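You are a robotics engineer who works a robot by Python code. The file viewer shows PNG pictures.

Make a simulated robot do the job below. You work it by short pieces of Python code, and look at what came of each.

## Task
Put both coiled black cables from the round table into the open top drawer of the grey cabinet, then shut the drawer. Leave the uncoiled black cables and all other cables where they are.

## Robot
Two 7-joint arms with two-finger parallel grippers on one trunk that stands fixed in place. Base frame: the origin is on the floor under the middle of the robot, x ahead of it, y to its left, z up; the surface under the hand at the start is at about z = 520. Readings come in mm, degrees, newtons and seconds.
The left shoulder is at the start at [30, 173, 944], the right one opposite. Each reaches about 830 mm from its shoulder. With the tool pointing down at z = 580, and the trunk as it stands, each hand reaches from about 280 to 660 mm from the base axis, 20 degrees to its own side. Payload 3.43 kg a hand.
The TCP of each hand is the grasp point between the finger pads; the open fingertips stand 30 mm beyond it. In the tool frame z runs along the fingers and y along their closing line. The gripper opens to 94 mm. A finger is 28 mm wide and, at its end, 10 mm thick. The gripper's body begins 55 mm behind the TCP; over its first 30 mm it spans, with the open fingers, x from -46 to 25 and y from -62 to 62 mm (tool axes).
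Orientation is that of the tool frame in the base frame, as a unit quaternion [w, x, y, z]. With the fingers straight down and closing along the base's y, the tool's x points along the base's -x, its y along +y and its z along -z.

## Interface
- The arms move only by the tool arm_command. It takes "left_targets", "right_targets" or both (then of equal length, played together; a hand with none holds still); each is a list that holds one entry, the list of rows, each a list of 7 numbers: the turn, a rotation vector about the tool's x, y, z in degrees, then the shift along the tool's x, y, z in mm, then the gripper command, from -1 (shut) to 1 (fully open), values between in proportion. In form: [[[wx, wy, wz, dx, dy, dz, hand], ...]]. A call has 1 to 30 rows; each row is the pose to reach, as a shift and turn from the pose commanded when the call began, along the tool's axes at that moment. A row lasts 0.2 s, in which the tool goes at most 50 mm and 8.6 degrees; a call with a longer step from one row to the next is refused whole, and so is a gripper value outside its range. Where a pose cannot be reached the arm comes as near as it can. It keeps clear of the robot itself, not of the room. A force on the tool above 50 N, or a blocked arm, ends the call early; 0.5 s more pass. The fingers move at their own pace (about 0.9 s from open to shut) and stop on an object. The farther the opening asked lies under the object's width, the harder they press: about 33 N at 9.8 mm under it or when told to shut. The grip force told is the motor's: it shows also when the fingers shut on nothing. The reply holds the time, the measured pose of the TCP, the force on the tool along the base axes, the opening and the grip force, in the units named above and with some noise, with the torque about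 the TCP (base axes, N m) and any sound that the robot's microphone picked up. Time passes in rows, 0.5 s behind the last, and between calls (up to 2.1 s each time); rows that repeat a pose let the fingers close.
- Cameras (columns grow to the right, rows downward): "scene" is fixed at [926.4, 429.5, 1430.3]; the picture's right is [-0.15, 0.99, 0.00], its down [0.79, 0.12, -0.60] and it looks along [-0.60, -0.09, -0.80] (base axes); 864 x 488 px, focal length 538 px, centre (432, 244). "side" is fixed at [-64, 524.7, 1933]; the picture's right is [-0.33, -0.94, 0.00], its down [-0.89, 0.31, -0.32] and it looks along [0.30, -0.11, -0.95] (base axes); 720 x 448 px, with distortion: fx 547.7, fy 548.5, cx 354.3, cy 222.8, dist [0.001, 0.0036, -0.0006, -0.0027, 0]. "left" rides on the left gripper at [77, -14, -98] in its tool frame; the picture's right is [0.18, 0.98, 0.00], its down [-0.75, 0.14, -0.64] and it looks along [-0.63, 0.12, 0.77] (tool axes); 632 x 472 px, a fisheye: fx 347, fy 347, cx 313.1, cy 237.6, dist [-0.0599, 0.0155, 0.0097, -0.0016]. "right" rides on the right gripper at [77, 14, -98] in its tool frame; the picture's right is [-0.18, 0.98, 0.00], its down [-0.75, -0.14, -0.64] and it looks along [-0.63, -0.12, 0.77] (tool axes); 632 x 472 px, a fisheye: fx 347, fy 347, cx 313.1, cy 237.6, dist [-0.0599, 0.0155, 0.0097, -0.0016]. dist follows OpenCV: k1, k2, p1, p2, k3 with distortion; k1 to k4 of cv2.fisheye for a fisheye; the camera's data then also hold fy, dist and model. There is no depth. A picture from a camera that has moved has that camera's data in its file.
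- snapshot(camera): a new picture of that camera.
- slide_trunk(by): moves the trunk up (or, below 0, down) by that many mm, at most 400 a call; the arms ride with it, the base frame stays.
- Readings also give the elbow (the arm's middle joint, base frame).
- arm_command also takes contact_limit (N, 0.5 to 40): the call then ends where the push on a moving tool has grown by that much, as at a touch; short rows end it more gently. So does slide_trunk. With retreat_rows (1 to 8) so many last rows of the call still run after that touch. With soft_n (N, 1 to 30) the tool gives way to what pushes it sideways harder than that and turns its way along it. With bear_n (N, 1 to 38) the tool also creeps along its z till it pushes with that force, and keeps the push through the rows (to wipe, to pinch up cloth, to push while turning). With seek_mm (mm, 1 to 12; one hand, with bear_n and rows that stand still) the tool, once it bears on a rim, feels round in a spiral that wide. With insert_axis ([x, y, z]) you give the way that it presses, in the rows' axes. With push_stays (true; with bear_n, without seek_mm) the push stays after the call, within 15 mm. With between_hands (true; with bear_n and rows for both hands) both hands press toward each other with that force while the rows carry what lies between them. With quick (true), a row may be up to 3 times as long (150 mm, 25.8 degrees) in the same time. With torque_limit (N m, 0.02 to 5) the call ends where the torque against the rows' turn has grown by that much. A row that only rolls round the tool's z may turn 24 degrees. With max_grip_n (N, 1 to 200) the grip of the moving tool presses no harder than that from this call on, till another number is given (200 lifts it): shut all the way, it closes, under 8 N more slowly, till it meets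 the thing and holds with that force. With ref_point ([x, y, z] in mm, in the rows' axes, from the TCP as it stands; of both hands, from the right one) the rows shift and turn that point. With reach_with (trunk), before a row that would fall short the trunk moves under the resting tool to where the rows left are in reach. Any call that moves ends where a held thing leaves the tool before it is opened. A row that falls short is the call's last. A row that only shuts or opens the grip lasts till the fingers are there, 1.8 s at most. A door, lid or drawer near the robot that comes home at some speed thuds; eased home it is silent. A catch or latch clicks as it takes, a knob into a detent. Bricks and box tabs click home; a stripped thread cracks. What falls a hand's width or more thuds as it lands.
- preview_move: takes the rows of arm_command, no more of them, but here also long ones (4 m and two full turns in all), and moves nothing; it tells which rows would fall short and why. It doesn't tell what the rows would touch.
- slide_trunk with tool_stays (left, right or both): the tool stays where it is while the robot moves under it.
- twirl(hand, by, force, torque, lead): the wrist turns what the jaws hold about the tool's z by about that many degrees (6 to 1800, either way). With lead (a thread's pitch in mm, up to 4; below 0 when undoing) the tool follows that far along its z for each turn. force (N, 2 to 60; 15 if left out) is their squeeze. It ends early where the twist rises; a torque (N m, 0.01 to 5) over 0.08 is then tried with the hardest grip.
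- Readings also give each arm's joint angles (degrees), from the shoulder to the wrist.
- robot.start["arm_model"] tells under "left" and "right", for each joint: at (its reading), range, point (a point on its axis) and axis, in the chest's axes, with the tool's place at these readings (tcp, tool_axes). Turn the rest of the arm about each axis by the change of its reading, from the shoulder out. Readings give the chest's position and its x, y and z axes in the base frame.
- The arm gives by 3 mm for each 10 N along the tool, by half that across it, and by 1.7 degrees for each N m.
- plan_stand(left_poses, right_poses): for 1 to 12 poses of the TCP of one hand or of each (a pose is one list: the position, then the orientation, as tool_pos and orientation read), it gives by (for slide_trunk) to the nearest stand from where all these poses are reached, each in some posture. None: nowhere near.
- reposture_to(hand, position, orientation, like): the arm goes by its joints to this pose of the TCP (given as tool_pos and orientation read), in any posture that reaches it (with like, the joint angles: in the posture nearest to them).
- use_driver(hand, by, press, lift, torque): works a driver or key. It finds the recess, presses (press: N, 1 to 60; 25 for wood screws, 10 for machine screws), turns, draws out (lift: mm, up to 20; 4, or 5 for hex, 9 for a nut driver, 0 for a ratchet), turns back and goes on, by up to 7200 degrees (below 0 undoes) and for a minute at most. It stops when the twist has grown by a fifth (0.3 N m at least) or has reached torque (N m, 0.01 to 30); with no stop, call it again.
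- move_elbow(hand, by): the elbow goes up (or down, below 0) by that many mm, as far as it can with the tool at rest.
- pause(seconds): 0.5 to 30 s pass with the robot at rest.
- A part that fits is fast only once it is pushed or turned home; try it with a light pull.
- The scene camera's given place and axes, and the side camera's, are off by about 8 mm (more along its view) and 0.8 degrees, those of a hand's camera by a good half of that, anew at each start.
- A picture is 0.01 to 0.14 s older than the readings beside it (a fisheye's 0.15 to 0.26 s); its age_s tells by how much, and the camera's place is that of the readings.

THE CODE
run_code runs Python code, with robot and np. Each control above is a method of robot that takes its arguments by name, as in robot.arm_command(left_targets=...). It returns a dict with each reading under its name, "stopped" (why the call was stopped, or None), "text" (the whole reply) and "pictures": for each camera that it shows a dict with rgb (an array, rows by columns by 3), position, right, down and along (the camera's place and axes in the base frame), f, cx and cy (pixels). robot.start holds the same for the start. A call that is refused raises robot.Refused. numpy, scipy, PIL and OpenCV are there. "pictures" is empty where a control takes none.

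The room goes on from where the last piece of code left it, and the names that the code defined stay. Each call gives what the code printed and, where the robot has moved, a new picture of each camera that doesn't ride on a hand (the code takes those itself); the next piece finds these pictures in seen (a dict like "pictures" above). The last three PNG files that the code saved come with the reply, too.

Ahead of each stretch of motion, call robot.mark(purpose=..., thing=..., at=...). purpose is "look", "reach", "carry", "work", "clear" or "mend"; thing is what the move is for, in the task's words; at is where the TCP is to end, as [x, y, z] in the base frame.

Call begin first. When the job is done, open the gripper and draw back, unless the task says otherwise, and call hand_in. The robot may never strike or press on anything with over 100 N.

Request:
begin()

```text
The code runs in /workdir/runs/start0.
time: 0.0
left_tool_pos: [294.7, 367.8, 958.3]
left_orientation: [-0.001, 0.0, 1.0, 0.001]
left_contact_force: [-0.4, 0.1, -0.1]
left_ft_torque: [0.01, -0.01, -0.02]
left_grip_width: 93.9
left_finger_force: 0.0
left_joint angles: [18.6, -8.2, -3.1, 115.0, -20.7, 66.9, -14.5]
left_elbow: [19.9, 281.7, 1251.5]
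right_tool_pos: [422.2, 80.9, 1019.0]
right_orientation: [-0.001, 0.0, 1.0, 0.001]
right_contact_force: [-0.7, 0.3, 0.5]
right_ft_torque: [0.05, 0.0, 0.04]
right_grip_width: 94.1
right_finger_force: 0.2
right_joint angles: [-47.3, 37.4, -11.4, 71.6, -9.0, 84.0, 39.4]
right_elbow: [186.3, -102.5, 1218.9]
trunk travel left (down, up): [-61.0, 349.0]
chest position: [-0.4, 0.2, 944.2]
chest axes: [[1.0, 0.0, 0.0], [0.0, 1.0, 0.0], [0.0, 0.0, 1.0]]
at 0 s; pictures: scene, side
```

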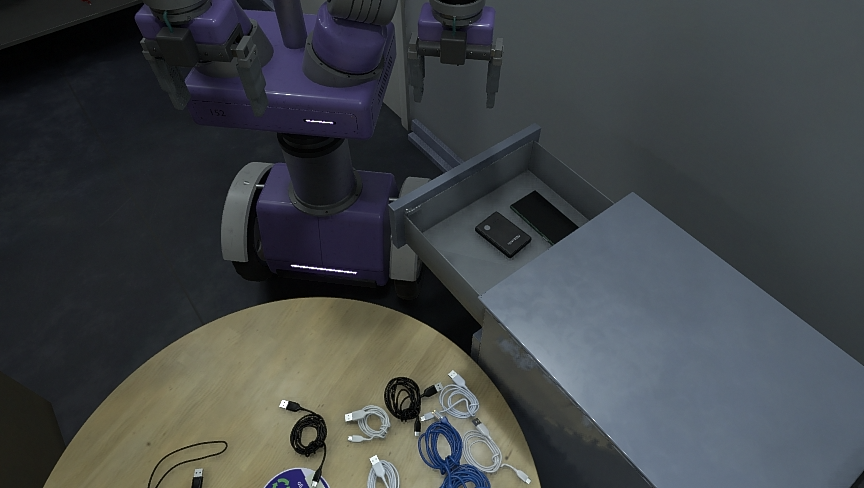

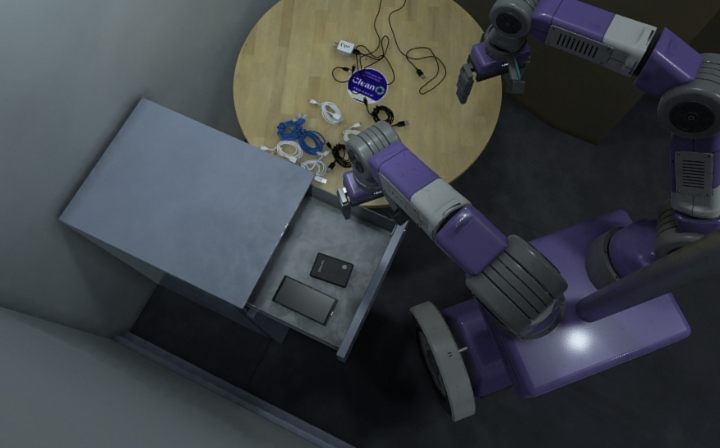

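```python
import cv2, json
from PIL import Image
print(robot.start.keys())
P=robot.start['pictures']
for k,v in P.items():
    print(k,{a:b for a,b in v.items() if a!='rgb'})
print(robot.start['arm_model'])
def save(rgb,name,box=None,s=1,gain=1.0,gamma=1.0):
    a=rgb
    if box: a=a[box[1]:box[3],box[0]:box[2]]
    a=cv2.resize(a,None,fx=s,fy=s,interpolation=cv2.INTER_CUBIC)
    a=(255*np.clip(gain*(a/255.)**gamma,0,1)).astype(np.uint8)
    Image.fromarray(a).save(name)
L=robot.snapshot(camera='left'); R=robot.snapshot(camera='right')
print(L.keys())
save(L['pictures']['left']['rgb'],'l.png',s=2,gamma=.8)
save(R['pictures']['right']['rgb'],'r.png',s=2,gamma=.8)
save(P['side']['rgb'],'s.png',(220,0,520,220),4,gamma=.8)
```

```text
dict_keys(['stopped', 'text', 'time', 'left_tool_pos', 'left_orientation', 'left_contact_force', 'left_ft_torque', 'left_grip_width', 'left_finger_force', 'left_joint angles', 'left_elbow', 'right_tool_pos', 'right_orientation', 'right_contact_force', 'right_ft_torque', 'right_grip_width', 'right_finger_force', 'right_joint angles', 'right_elbow', 'trunk travel left (down, up)', 'chest position', 'chest axes', 'pictures', 'arm_model'])
scene {'position': array([ 926.4,  429.5, 1430.3]), 'right': array([-0.1494,  0.9888,  0.    ]), 'down': array([ 0.7886,  0.1192, -0.6033]), 'along': array([-0.5965, -0.0901, -0.7975]), 'f': 538.0, 'cx': 432.0, 'cy': 244.0, 'age_s': 0.088}
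right {'position': array([ 346.4,   95.8, 1118.2]), 'right': array([ 1.850e-01,  9.827e-01, -8.000e-04]), 'down': array([ 0.7537, -0.1414,  0.6418]), 'along': array([ 0.6306, -0.1193, -0.7669]), 'f': 347.0, 'cx': 313.1, 'cy': 237.6, 'fy': 347.0, 'dist': array([-0.0599,  0.0155,  0.0097, -0.0016]), 'model': 'fisheye', 'age_s': 0.162}
left {'position': array([ 217.5,  352.3, 1055.8]), 'right': array([-1.851e-01,  9.827e-01, -1.000e-04]), 'down': array([0.7535, 0.1419, 0.6419]), 'along': array([ 0.6308,  0.1188, -0.7667]), 'f': 347.0, 'cx': 313.1, 'cy': 237.6, 'fy': 347.0, 'dist': array([-0.0599,  0.0155,  0.0097, -0.0016]), 'model': 'fisheye', 'age_s': 0.242}
side {'position': array([ -64. ,  524.7, 1933. ]), 'right': array([-0.3308, -0.9437,  0.    ]), 'down': array([-0.8931,  0.313 , -0.323 ]), 'along': array([ 0.3048, -0.1068, -0.9464]), 'f': 547.7, 'cx': 354.3, 'cy': 222.8, 'fy': 548.5, 'dist': array([ 0.001 ,  0.0036, -0.0006, -0.0027,  0.    ]), 'model': 'radial', 'age_s': 0.106}
{'left': {'at': [18.61, -8.19, -3.08, 114.95, -20.74, 66.95, -14.54], 'range': [[-129.0, 129.0], [-84.0, 118.0], [-147.0, 147.0], [2.0, 147.0], [-164.0, 164.0], [-115.0, 115.0], [-172.0, 172.0]], 'point': [[30.0, 119.2, -148.5], [30.0, 173.4, 0.0], [16.9, 202.1, 91.4], [19.1, 283.0, 305.1], [113.4, 320.5, 298.3], [293.6, 367.2, 219.1], [293.6, 367.2, 149.1]], 'axis': [[0.0, 0.3429, 0.9394], [-0.3191, 0.8903, -0.325], [0.135, -0.2967, -0.9454], [-0.369, 0.8704, -0.3259], [-0.8907, -0.231, 0.3916], [-0.2511, 0.968, -0.0001], [0.0, 0.0001, 1.0]], 'slides': [False, False, False, False, False, False, False], 'tcp': [293.6, 367.2, 14.1], 'tool_axes': [[-1.0, 0.0, 0.0], [0.0, 1.0, -0.0001], [0.0, -0.0001, -1.0]]}, 'right': {'at': [-47.31, 37.38, -11.38, 71.6, -8.96, 84.05, 39.38], 'range': [[-129.0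, 129.0], [-84.0, 118.0], [-147.0, 147.0], [2.0, 147.0], [-164.0, 164.0], [-115.0, 115.0], [-172.0, 172.0]], 'point': [[30.0, -119.2, -148.5], [30.0, -173.4, 0.0], [69.8, -159.3, 87.0], [186.6, -104.3, 275.5], [266.1, -46.1, 300.5], [421.7, 81.6, 279.5], [421.7, 81.6, 209.5]], 'axis': [[0.0, 0.3429, -0.9394], [-0.7351, 0.6369, 0.2325], [0.4116, 0.1467, 0.8995], [-0.6143, 0.7737, 0.1549], [0.7688, 0.6311, -0.1037], [-0.6345, 0.7729, -0.0001], [0.0001, 0.0, -1.0]], 'slides': [False, False, False, False, False, False, False], 'tcp': [421.7, 81.6, 74.5], 'tool_axes': [[-1.0, 0.0, -0.0001], [0.0, 1.0, 0.0], [0.0001, 0.0, -1.0]]}}
dict_keys(['stopped', 'text', 'taken', 'pictures'])
at 0 s; pictures: l.png, r.png, s.png
```

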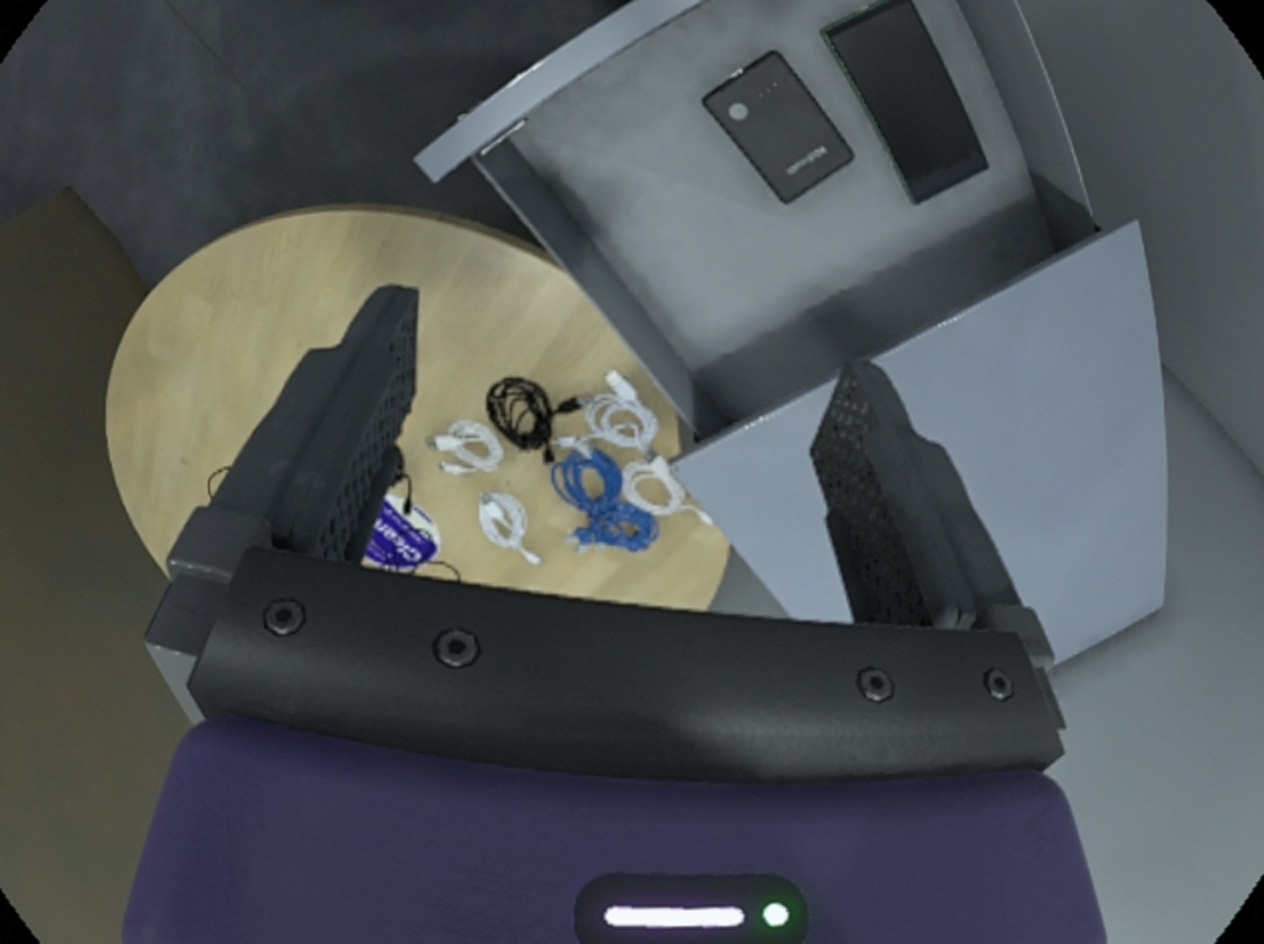

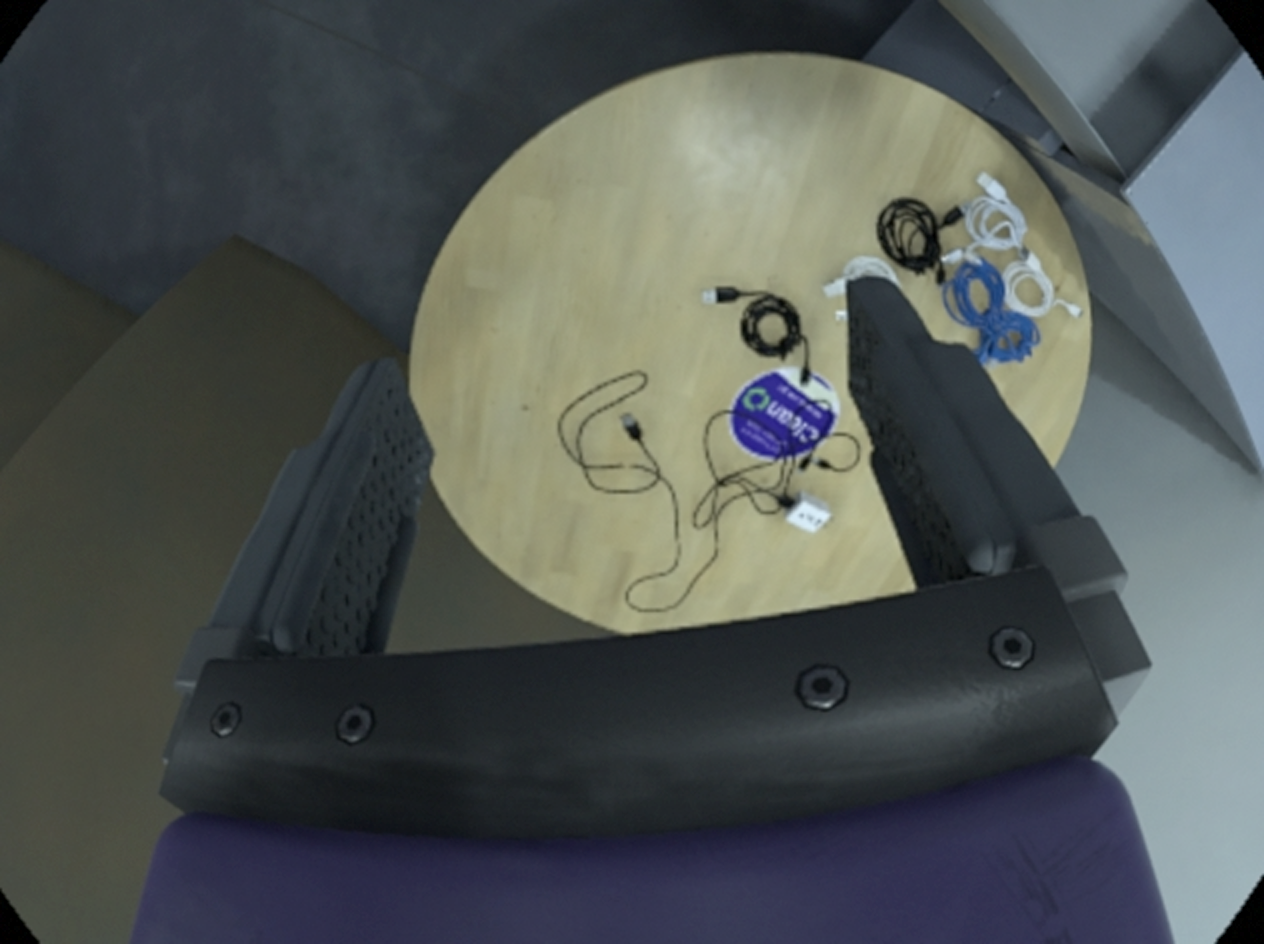

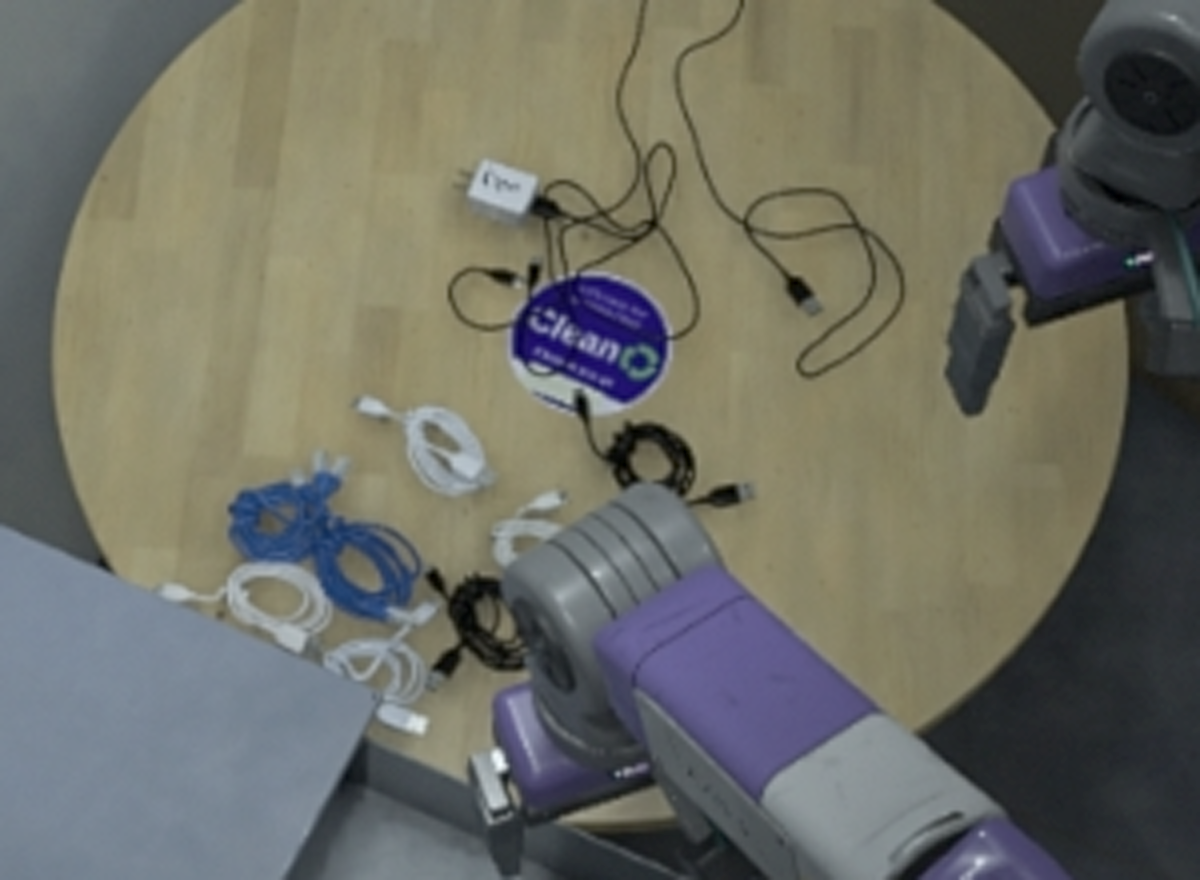

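```python
from scipy.spatial.transform import Rotation as Rot, Slerp
from scipy.optimize import least_squares
def Kd(c):
    return np.array([[c['f'],0,c['cx']],[0,c.get('fy',c['f']),c['cy']],[0,0,1.]])
def ray(c,uv):
    p=np.array(uv,float).reshape(1,1,2)
    m=c.get('model')
    if m=='fisheye': n=cv2.fisheye.undistortPoints(p,Kd(c),np.array(c['dist'],float)).ravel()
    elif m: n=cv2.undistortPoints(p,Kd(c),np.array(c['dist'],float)).ravel()
    else: n=np.array([(uv[0]-c['cx'])/c['f'],(uv[1]-c['cy'])/c['f']])
    d=n[0]*c['right']+n[1]*c['down']+c['along']
    return np.array(c['position'],float),d/np.linalg.norm(d)
def proj(c,X):
    X=np.atleast_2d(np.array(X,float))-c['position']
    q=np.stack([X@c['right'],X@c['down'],X@c['along']],1)
    m=c.get('model')
    if m=='fisheye': r=cv2.fisheye.projectPoints(q.reshape(-1,1,3),np.zeros(3),np.zeros(3),Kd(c),np.array(c['dist'],float))[0]
    else: r=cv2.projectPoints(q.reshape(-1,1,3),np.zeros(3),np.zeros(3),Kd(c),np.array(c['dist'],float) if m else None)[0]
    return r.reshape(-1,2).squeeze()
def onz(c,uv,z):
    o,d=ray(c,uv); return o+d*(z-o[2])/d[2]
def tri(obs):
    A=np.zeros((3,3));b=np.zeros(3);rs=[ray(c,uv) for c,uv in obs]
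    for o,d in rs:
        M=np.eye(3)-np.outer(d,d);A+=M;b+=M@o
    X=np.linalg.solve(A,b)
    return X.round(1),[round(float(np.linalg.norm(np.cross(X-o,d))),1) for o,d in rs]
def avg(cam,n=6):
    ps=[robot.snapshot(camera=cam)['pictures'][cam] for i in range(n)]
    c=dict(ps[-1]); c['rgb']=np.mean([p['rgb'] for p in ps],0).round().astype(np.uint8)
    for k in ['position','right','down','along']: c[k]=np.mean([p[k] for p in ps],0)
    return c
def ortho(c,z,x0,x1,y0,y1,s=3,name=None,grid=20,gamma=.8):
    # picture: right=+y, down=+x
    xs=np.arange(x0,x1,1/s);ys=np.arange(y0,y1,1/s)
    X,Y=np.meshgrid(xs,ys,indexing='ij')
    uv=proj(c,np.stack([X.ravel(),Y.ravel(),np.full(X.size,z)],1)).reshape(*X.shape,2).astype(np.float32)
    im=cv2.remap(c['rgb'],uv[...,0],uv[...,1],cv2.INTER_CUBIC)
    im=(255*(im/255.)**gamma).astype(np.uint8)
    if grid:
        ov=im.copy()
        for x in range(int(np.ceil(x0/grid))*grid,int(x1),grid):
            cv2.line(ov,(0,int((x-x0)*s)),(im.shape[1],int((x-x0)*s)),(255,0,0),1)
        for y in range(int(np.ceil(y0/grid))*grid,int(y1),grid):
            cv2.line(ov,(int((y-y0)*s),0),(int((y-y0)*s),im.shape[0]),(255,0,0),1)
        im=cv2.addWeighted(im,.75,ov,.25,0)
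        for x in range(int(np.ceil(x0/grid))*grid,int(x1),grid):
            cv2.putText(im,str(x),(2,int((x-x0)*s)-2),0,.4,(255,255,0),1)
        for y in range(int(np.ceil(y0/grid))*grid,int(y1),grid):
            cv2.putText(im,str(y),(int((y-y0)*s)+2,12),0,.4,(255,255,0),1)
    if name: Image.fromarray(im).save(name)
    return im
C0={k:avg(k) for k in ['scene','side','left','right']}
save(C0['scene']['rgb'],'a.png',(260,350,540,488),5,gamma=.8)
save(C0['scene']['rgb'],'b.png',(370,100,670,380),4,gamma=.7)
save(C0['side']['rgb'],'c.png',(220,150,440,380),5,gamma=.7)
```

```text
at 0 s; pictures: a.png, b.png, c.png
```

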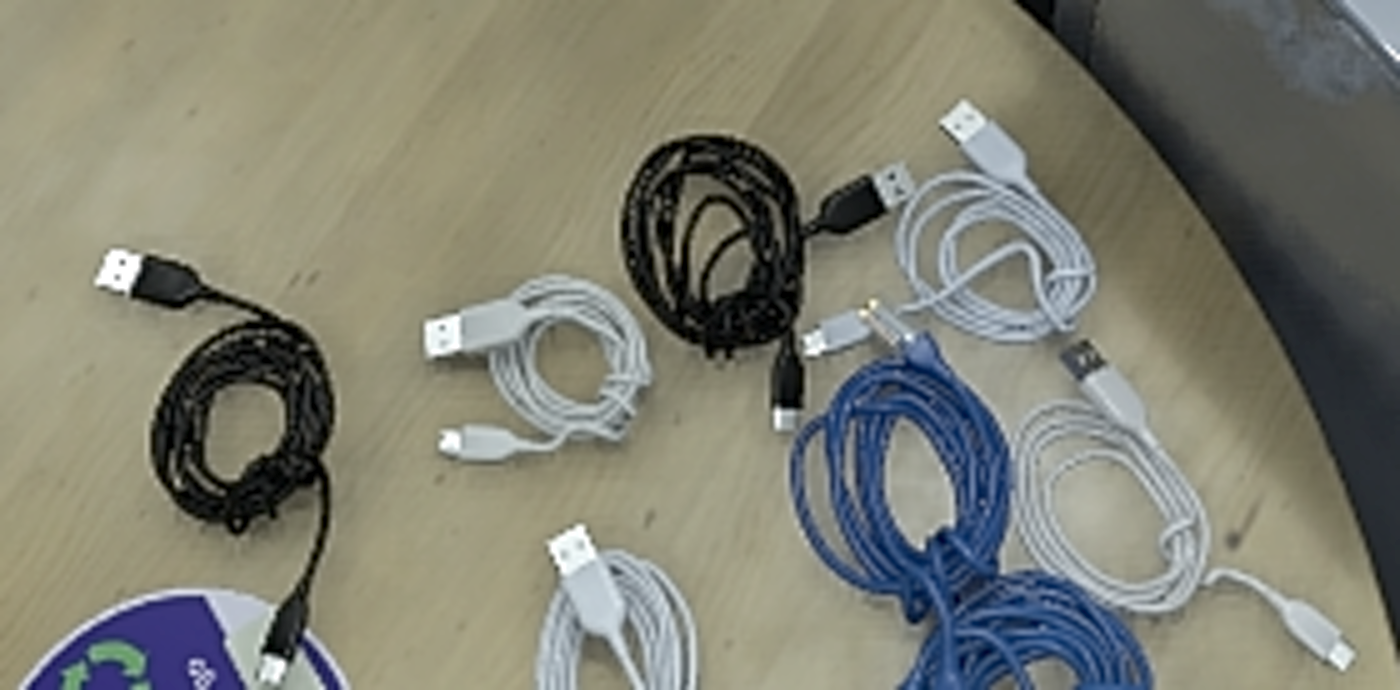

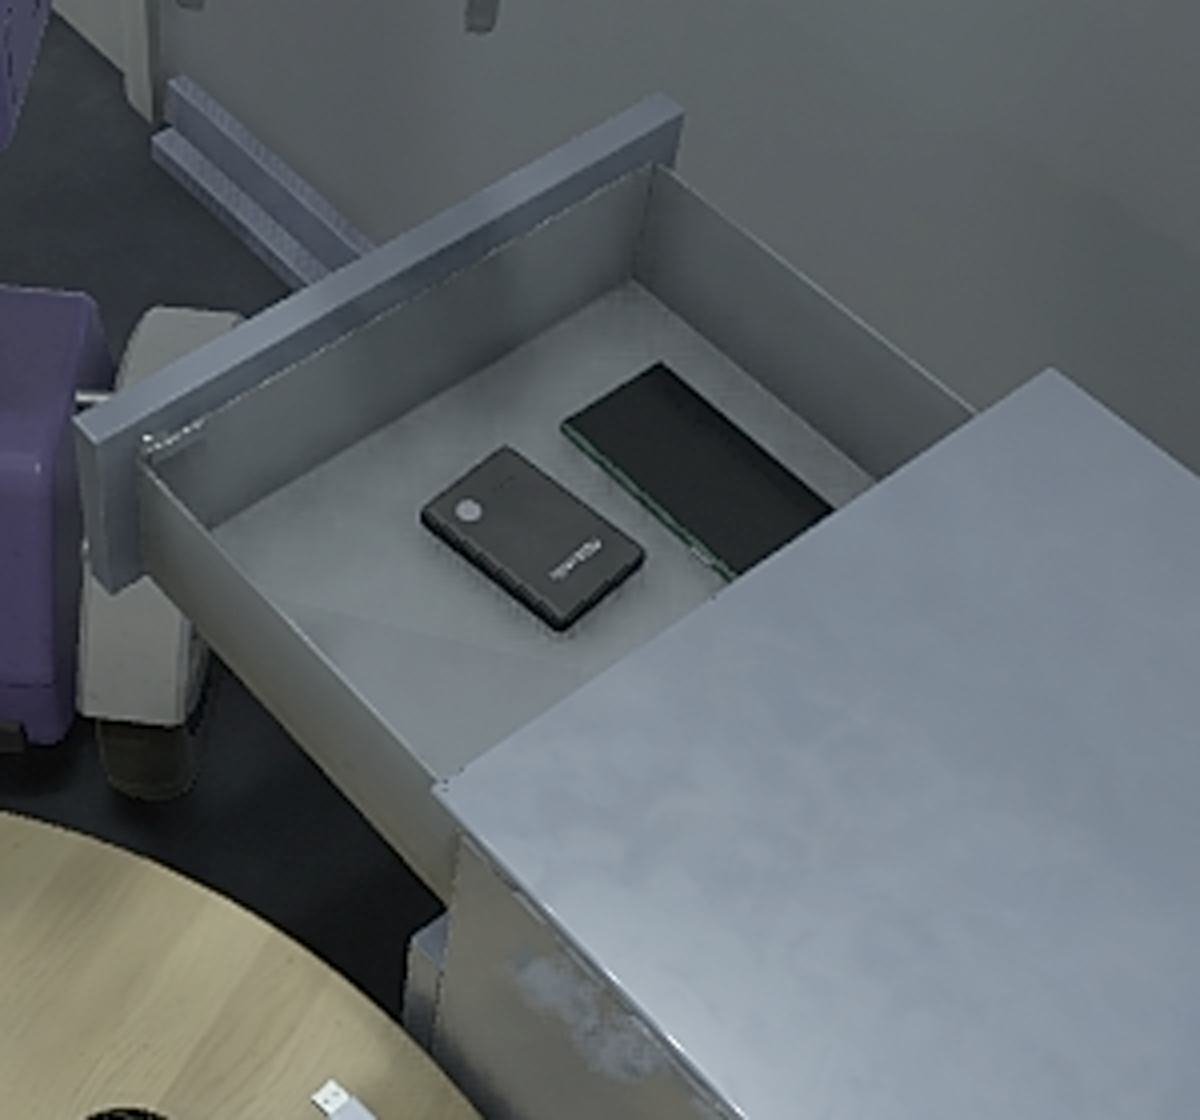

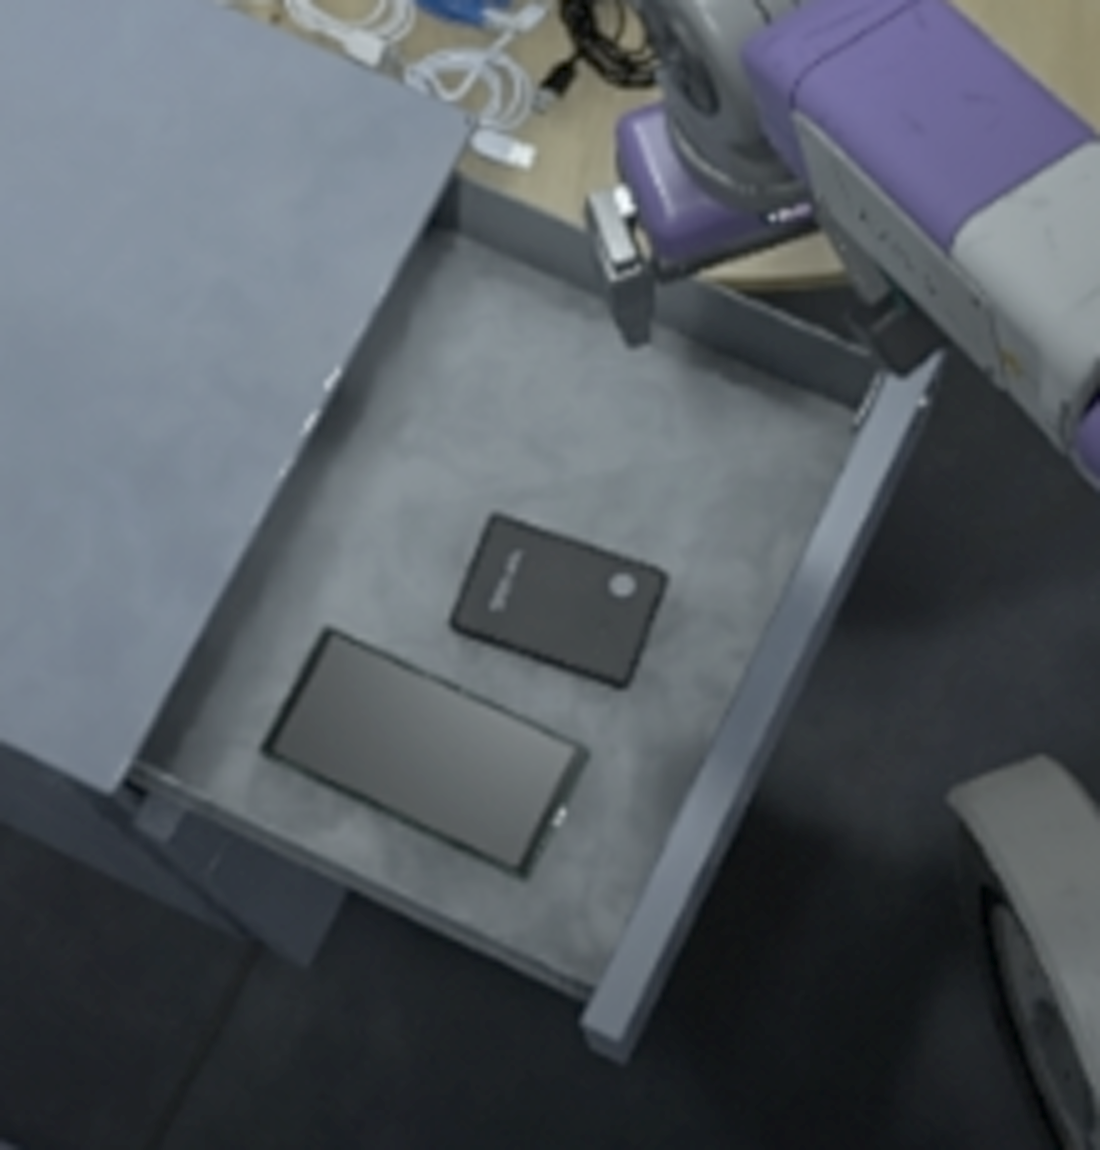

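```python
def cv(p,x0,y0,s): return (x0+(p[0]+.5)/s-.5,y0+(p[1]+.5)/s-.5)
A_=lambda *p:('scene',cv(p,260,350,5)); B_=lambda *p:('scene',cv(p,370,100,4)); C_=lambda *p:('side',cv(p,220,150,5)); S_=lambda *p:('side',cv(p,220,0,4))
L_=lambda *p:('left',cv(p,0,0,2)); R_=lambda *p:('right',cv(p,0,0,2))
pts={
'cabFR':[B_(432,790),C_(474,123),L_(668,464),R_(1123,190)],
'cabFL':[B_(1051,367),C_(111,793),L_(1138,221)],
'frontR_out':[B_(73,418),C_(944,350),L_(415,159)],
'frontR_in':[B_(96,443),L_(434,181)],
'frontL_in':[B_(685,113),C_(582,1022)],
'frontL_out':[B_(660,93),C_(620,1040)],
'button':[B_(468,510),C_(621,585),L_(738,111)],
'pb1':[B_(505,447),C_(627,688),L_(776,50)],
'pb2':[B_(646,551),C_(450,624),L_(854,158)],
'phone1':[B_(562,424),C_(588,750),L_(823,32)],
'floorFR':[B_(213,529),L_(508,140)],
'floorBR':[C_(455,230),L_(692,372)],
'sideTopFR':[B_(143,455),L_(473,157)],
'usbA':[A_(118,272),S_(746,492),R_(709,297)],
'smallA':[A_(272,668),S_(578,390),R_(804,386)],
'usbB':[A_(892,185),C_(541,101),L_(585,401),R_(967,209)],
'usbW':[A_(962,120),C_(524,155),L_(615,379),R_(985,180)],
'smallB':[A_(785,418),L_(549,464),R_(941,285)],
'usbW2':[A_(440,337),L_(432,442),R_(829,291)],
'smallW3':[A_(1341,656),S_(165,592),L_(708,520),R_(1078,313)],
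}
for k,o in pts.items():
    print(k,*tri([(C0[c],uv) for c,uv in o]))
```

```text
cabFR [482.6 433.1 711.5] [1.9, 5.1, 4.7, 2.1]
cabFL [227.1 686.5 714.5] [5.4, 6.5, 10.3]
frontR_out [306.1 258.3 703. ] [2.6, 9.1, 8.5]
frontR_in [324.5 270.5 710.2] [0.3, 0.3]
frontL_in [ 58.5 522.7 703.5] [1.4, 1.4]
frontL_out [ 45.7 509.5 704.1] [1.3, 1.3]
button [266.  436.  619.4] [1.9, 6.3, 7.5]
pb1 [218.3 450.5 612.5] [2.6, 6.6, 8.5]
pb2 [276.2 521.4 615.3] [3.0, 6.4, 8.6]
phone1 [196.3 478.  608.8] [3.2, 6.7, 9.0]
floorFR [312.5 309.1 644.9] [10.5, 10.5]
floorBR [478.3 455.1 598. ] [3.8, 3.8]
sideTopFR [313.6 287.8 692.8] [0.7, 0.7]
usbA [630.2 122.6 524.8] [2.9, 1.3, 3.5]
smallA [747.2 209.8 525.7] [4.4, 0.8, 3.7]
usbB [562.9 382.6 533.7] [2.6, 4.6, 4.8, 2.1]
usbW [534.9 403.4 532.8] [2.7, 3.7, 4.4, 2.2]
smallB [646.7 357.7 530.4] [3.7, 2.4, 2.5]
usbW2 [638.7 238.9 533.1] [3.6, 1.5, 3.6]
smallW3 [693.4 539.6 526.4] [7.7, 4.1, 10.1, 0.8]
at 0 s; pictures: none, as the robot has not moved
```

```python
def corr(c,p):
    c=dict(c); M=np.stack([c['right'],c['down'],c['along']],1)
    c['position']=c['position']+M@p[:3]
    M=M@Rot.from_rotvec(np.radians(p[3:6])).as_matrix()
    c['right'],c['down'],c['along']=M.T
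    return c
names=['scene','side','left','right']
views={k:(k,C0[k]) for k in names}
def BA(pts,zprior={},verbose=True):
    keys=list(pts)
    X0=np.array([tri([(views[c][1],uv) for c,uv in pts[k]])[0] for k in keys])
    sig=np.array([[5,5,8,.5,.5,.5]]*2+[[3,3,4,.3,.3,.3]]*2)
    def f(x):
        p=x[:24].reshape(4,6);X=x[24:].reshape(-1,3)
        cs={v:corr(c,p[names.index(n)]) for v,(n,c) in views.items()}
        r=[(p/sig).ravel()]
        for k,Xk in zip(keys,X):
            for c,uv in pts[k]: r.append((proj(cs[c],Xk)-uv)/.7)
            if k in zprior: r.append([(Xk[2]-zprior[k][0])/zprior[k][1]])
        return np.concatenate(r)
    s=least_squares(f,np.r_[np.zeros(24),X0.ravel()],loss='soft_l1',f_scale=2)
    p=s.x[:24].reshape(4,6);X=s.x[24:].reshape(-1,3)
    cs={v:corr(c,p[names.index(n)]) for v,(n,c) in views.items()}
    if verbose:
        print(p.round(2))
        for k,Xk in zip(keys,X): print(k,Xk.round(1),[round(float(np.linalg.norm(proj(cs[c],Xk)-uv)),1) for c,uv in pts[k]])
    return dict(zip(names,p)),dict(zip(keys,X)),cs
del pts['floorFR']
PC,X,CC=BA(pts,{'usbA':(524,4),'smallA':(523,4)})
ortho(CC['scene'],528,490,780,80,480,3,'a.png')
ortho(CC['side'],600,0,560,200,760,2,'b.png',grid=40,gamma=.7)
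save(C0['left']['rgb'],'c.png',(180,0,420,140),5,gamma=.6)
```

```text
[[-0.86  3.24 -3.87 -0.23 -0.11  0.63]
 [ 0.89 -5.45  2.31  0.05 -0.05  0.04]
 [ 1.15 -2.21 -7.63 -0.06  0.06 -0.09]
 [ 0.73 -0.44  3.59 -0.19 -0.03 -0.04]]
cabFR [487.6 432.5 706.7] [0.3, 0.8, 0.2, 0.2]
cabFL [229.6 688.3 709.7] [0.3, 0.2, 0.1]
frontR_out [310.5 255.2 699.2] [0.6, 2.7, 0.5]
frontR_in [323.2 267.  698.8] [0.0, 0.0]
frontL_in [ 65.9 522.3 697.9] [0.1, 0.2]
frontL_out [ 53.  509.1 698.5] [0.2, 0.2]
button [268.3 435.5 611.5] [0.1, 0.2, 0.1]
pb1 [220.3 450.4 605.4] [0.1, 0.3, 0.2]
pb2 [279.  522.  607.6] [0.2, 0.0, 0.1]
phone1 [198.2 478.2 602.1] [0.1, 0.3, 0.2]
floorBR [481.7 455.6 593.4] [0.7, 0.4]
sideTopFR [312.  284.5 680.4] [0.5, 0.3]
usbA [635.8 119.9 524.4] [0.1, 0.1, 0.1]
smallA [753.  207.  523.8] [0.4, 0.9, 0.5]
usbB [568.7 381.2 527.6] [0.3, 0.4, 0.2, 0.4]
usbW [540.6 402.7 526. ] [0.4, 0.5, 0.7, 0.3]
smallB [652.4 356.5 523.3] [0.3, 0.3, 0.3]
usbW2 [643.6 236.4 527.4] [0.2, 0.5, 0.5]
smallW3 [700.9 541.  519.4] [1.2, 0.5, 2.7, 0.4]
at 0 s; pictures: a.png, b.png, c.png
```

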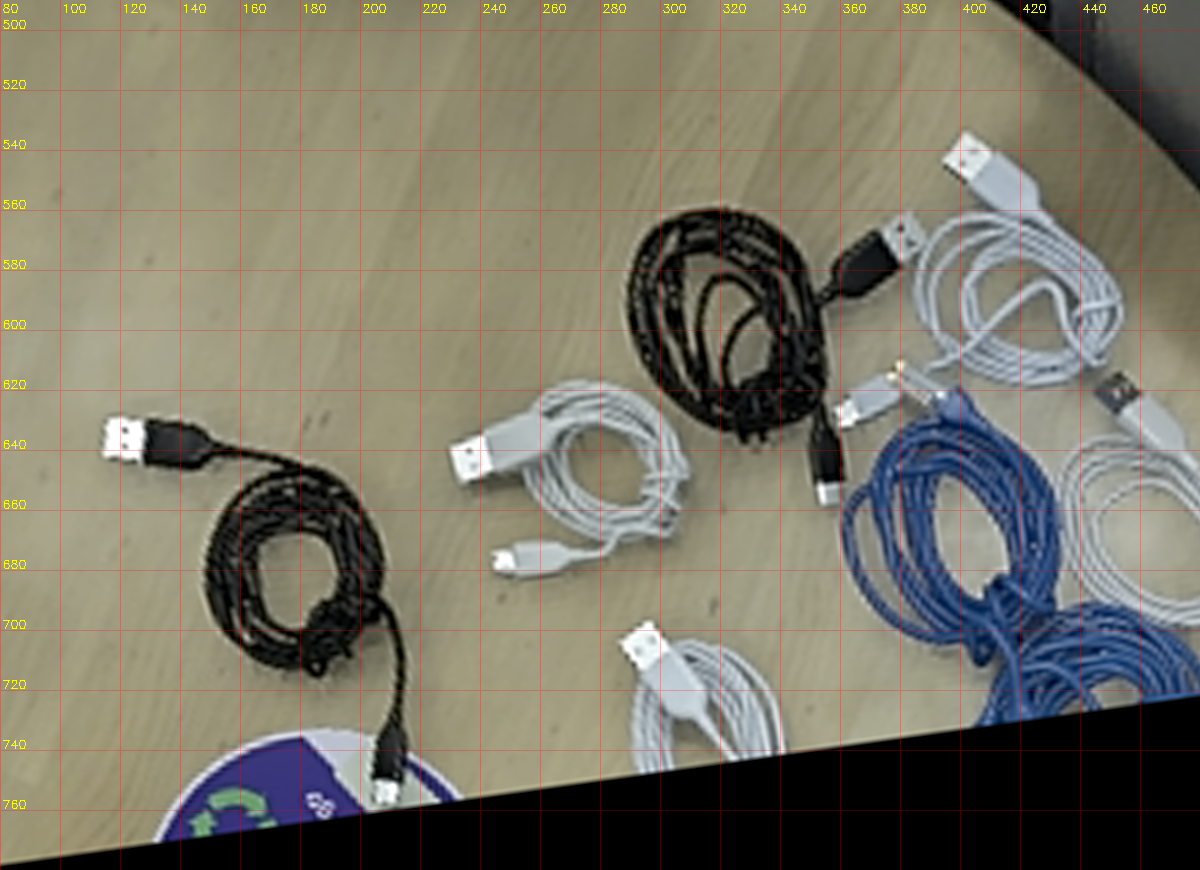

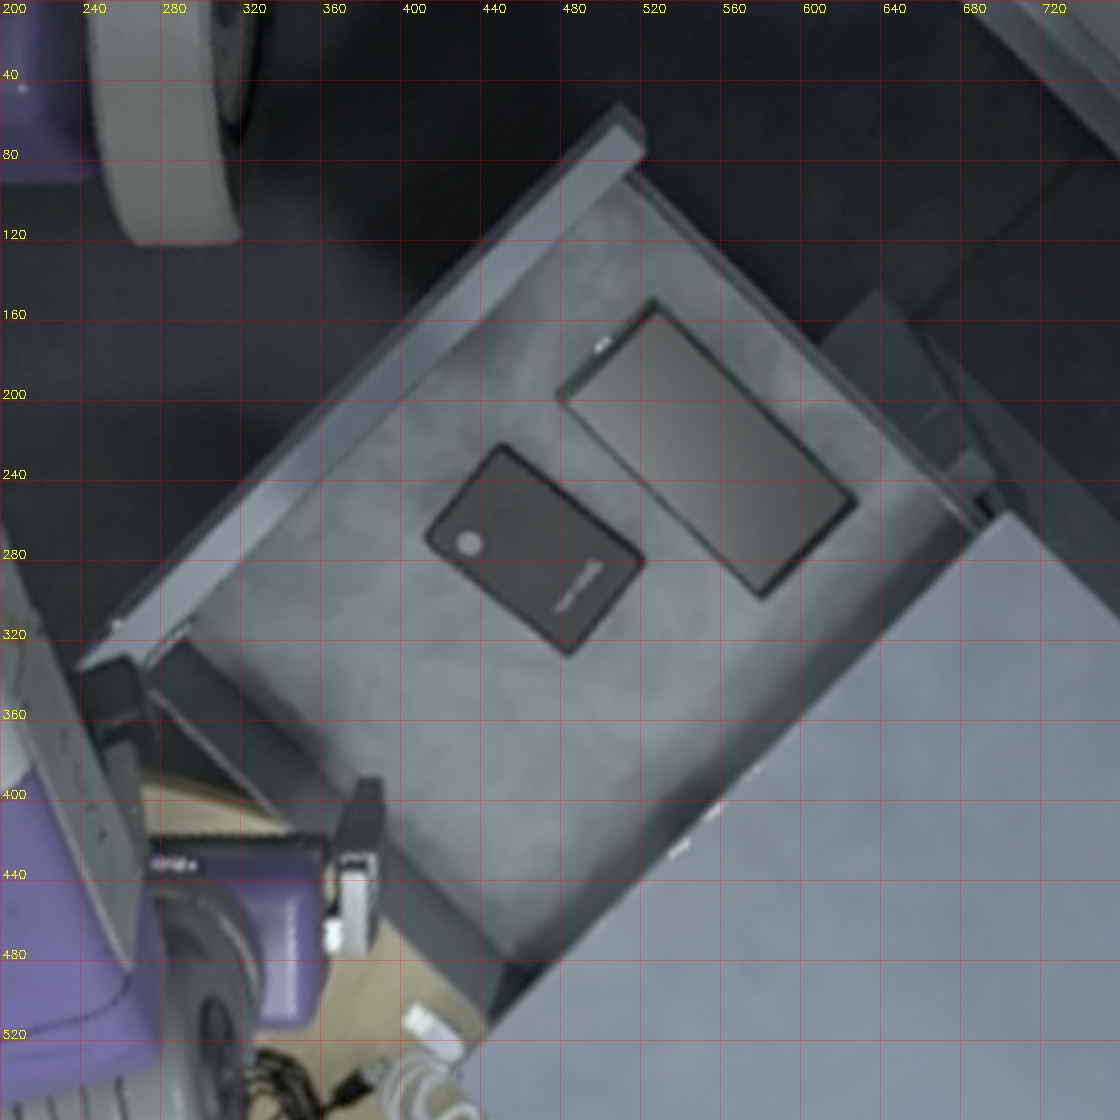

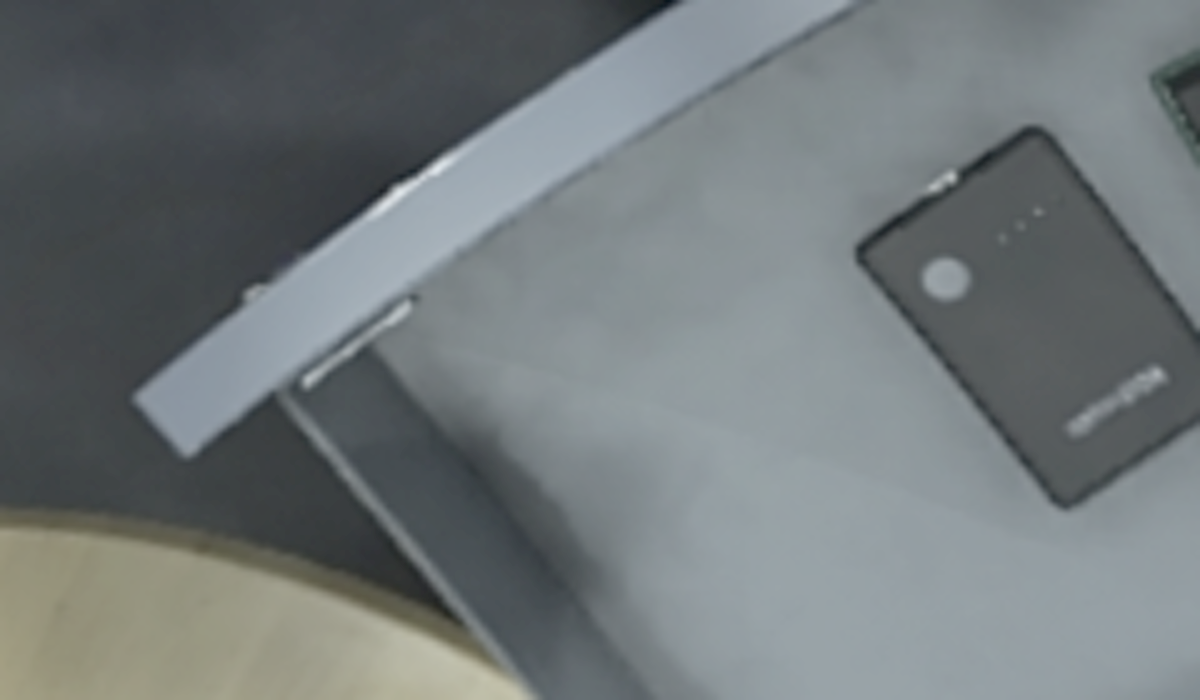

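```python
save(C0['scene']['rgb'],'a.png',(120,0,520,130),3.5,gamma=.6)
save(C0['side']['rgb'],'b.png',(440,0,560,120),8,gamma=.6)
R0=Rot.from_matrix(np.diag([-1.,1,-1]))
def ori(yaw,tilt=0,roll=0):
    # tilt>0: fingers point forward (away from camera side)
    return Rot.from_euler('z',yaw,degrees=True)*Rot.from_euler('y',-tilt,degrees=True)*Rot.from_euler('x',roll,degrees=True)*R0
def quat(R): q=R.as_quat(); return [float(q[3]),*map(float,q[:3])]
def fromq(q): return Rot.from_quat([*q[1:],q[0]])
cur=[np.array(robot.start['left_tool_pos'],float),ori(0)]
def row(p,R,g,base=None):
    p0,Rb=base or cur
    return [*map(float,np.degrees((Rb.inv()*R).as_rotvec())),*map(float,Rb.inv().apply(np.array(p,float)-p0)),float(g)]
print(ori(0,20).apply([0,0,1]))
for nm,p,R in [('A%d/%d'%(y,t),[669,176,553],ori(y,t)) for y in (0,20) for t in (0,10,15,20,25)]+[('B96',[596,323,552],ori(96)),('B-84',[596,323,552],ori(-84)),('B0',[596,323,552],ori(-10))]:
    r=robot.plan_stand(left_poses=[list(p)+quat(R)])
    r2=robot.preview_move(left_targets=[[row(np.array(p)+[-40,0,200],R,1),row(p,R,1)]])
    print(nm,r['text'],'|',r2['text'])
print(r2)
```

```text
[ 0.34202014  0.         -0.93969262]
A0/0 by: None | left hand would fall short: row 2 (row 2: the arm is stretched; short by 97.0 mm and 0.0 degrees; no clear posture reaches the last pose from here; it does with the tool turned by [0.0, -30.0, 0.0] degrees about the base axes; with reach_with the robot looks for a place from which the rows are in reach)
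A0/10 by: None | left hand would fall short: row 2 (row 2: the arm is stretched; short by 11.0 mm and 0.0 degrees; the last pose is in reach with the trunk moved by -50.0 mm; with reach_with the robot looks for a place from which the rows are in reach)
A0/15 by: None | every row is in reach
A0/20 by: None | every row is in reach
A0/25 by: 0.0 | every row is in reach
A20/0 by: None | left hand would fall short: row 2 (row 2: the arm is stretched; short by 96.0 mm and 0.0 degrees; no clear posture reaches the last pose from here; with reach_with the robot looks for a place from which the rows are in reach)
A20/10 by: None | left hand would fall short: row 2 (row 2: the arm is stretched; short by 16.0 mm and 0.0 degrees; the last pose is in reach with the trunk moved by -50.0 mm; with reach_with the robot looks for a place from which the rows are in reach)
A20/15 by: None | every row is in reach
A20/20 by: None | every row is in reach
A20/25 by: None | every row is in reach
B96 by: None | every row is in reach
B-84 by: None | every row is in reach
B0 by: None | every row is in reach
{'stopped': None, 'text': 'every row is in reach', 'every row is in reach': '', 'pictures': {}}
at 0 s; pictures: scene, side, a.png, b.png
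```

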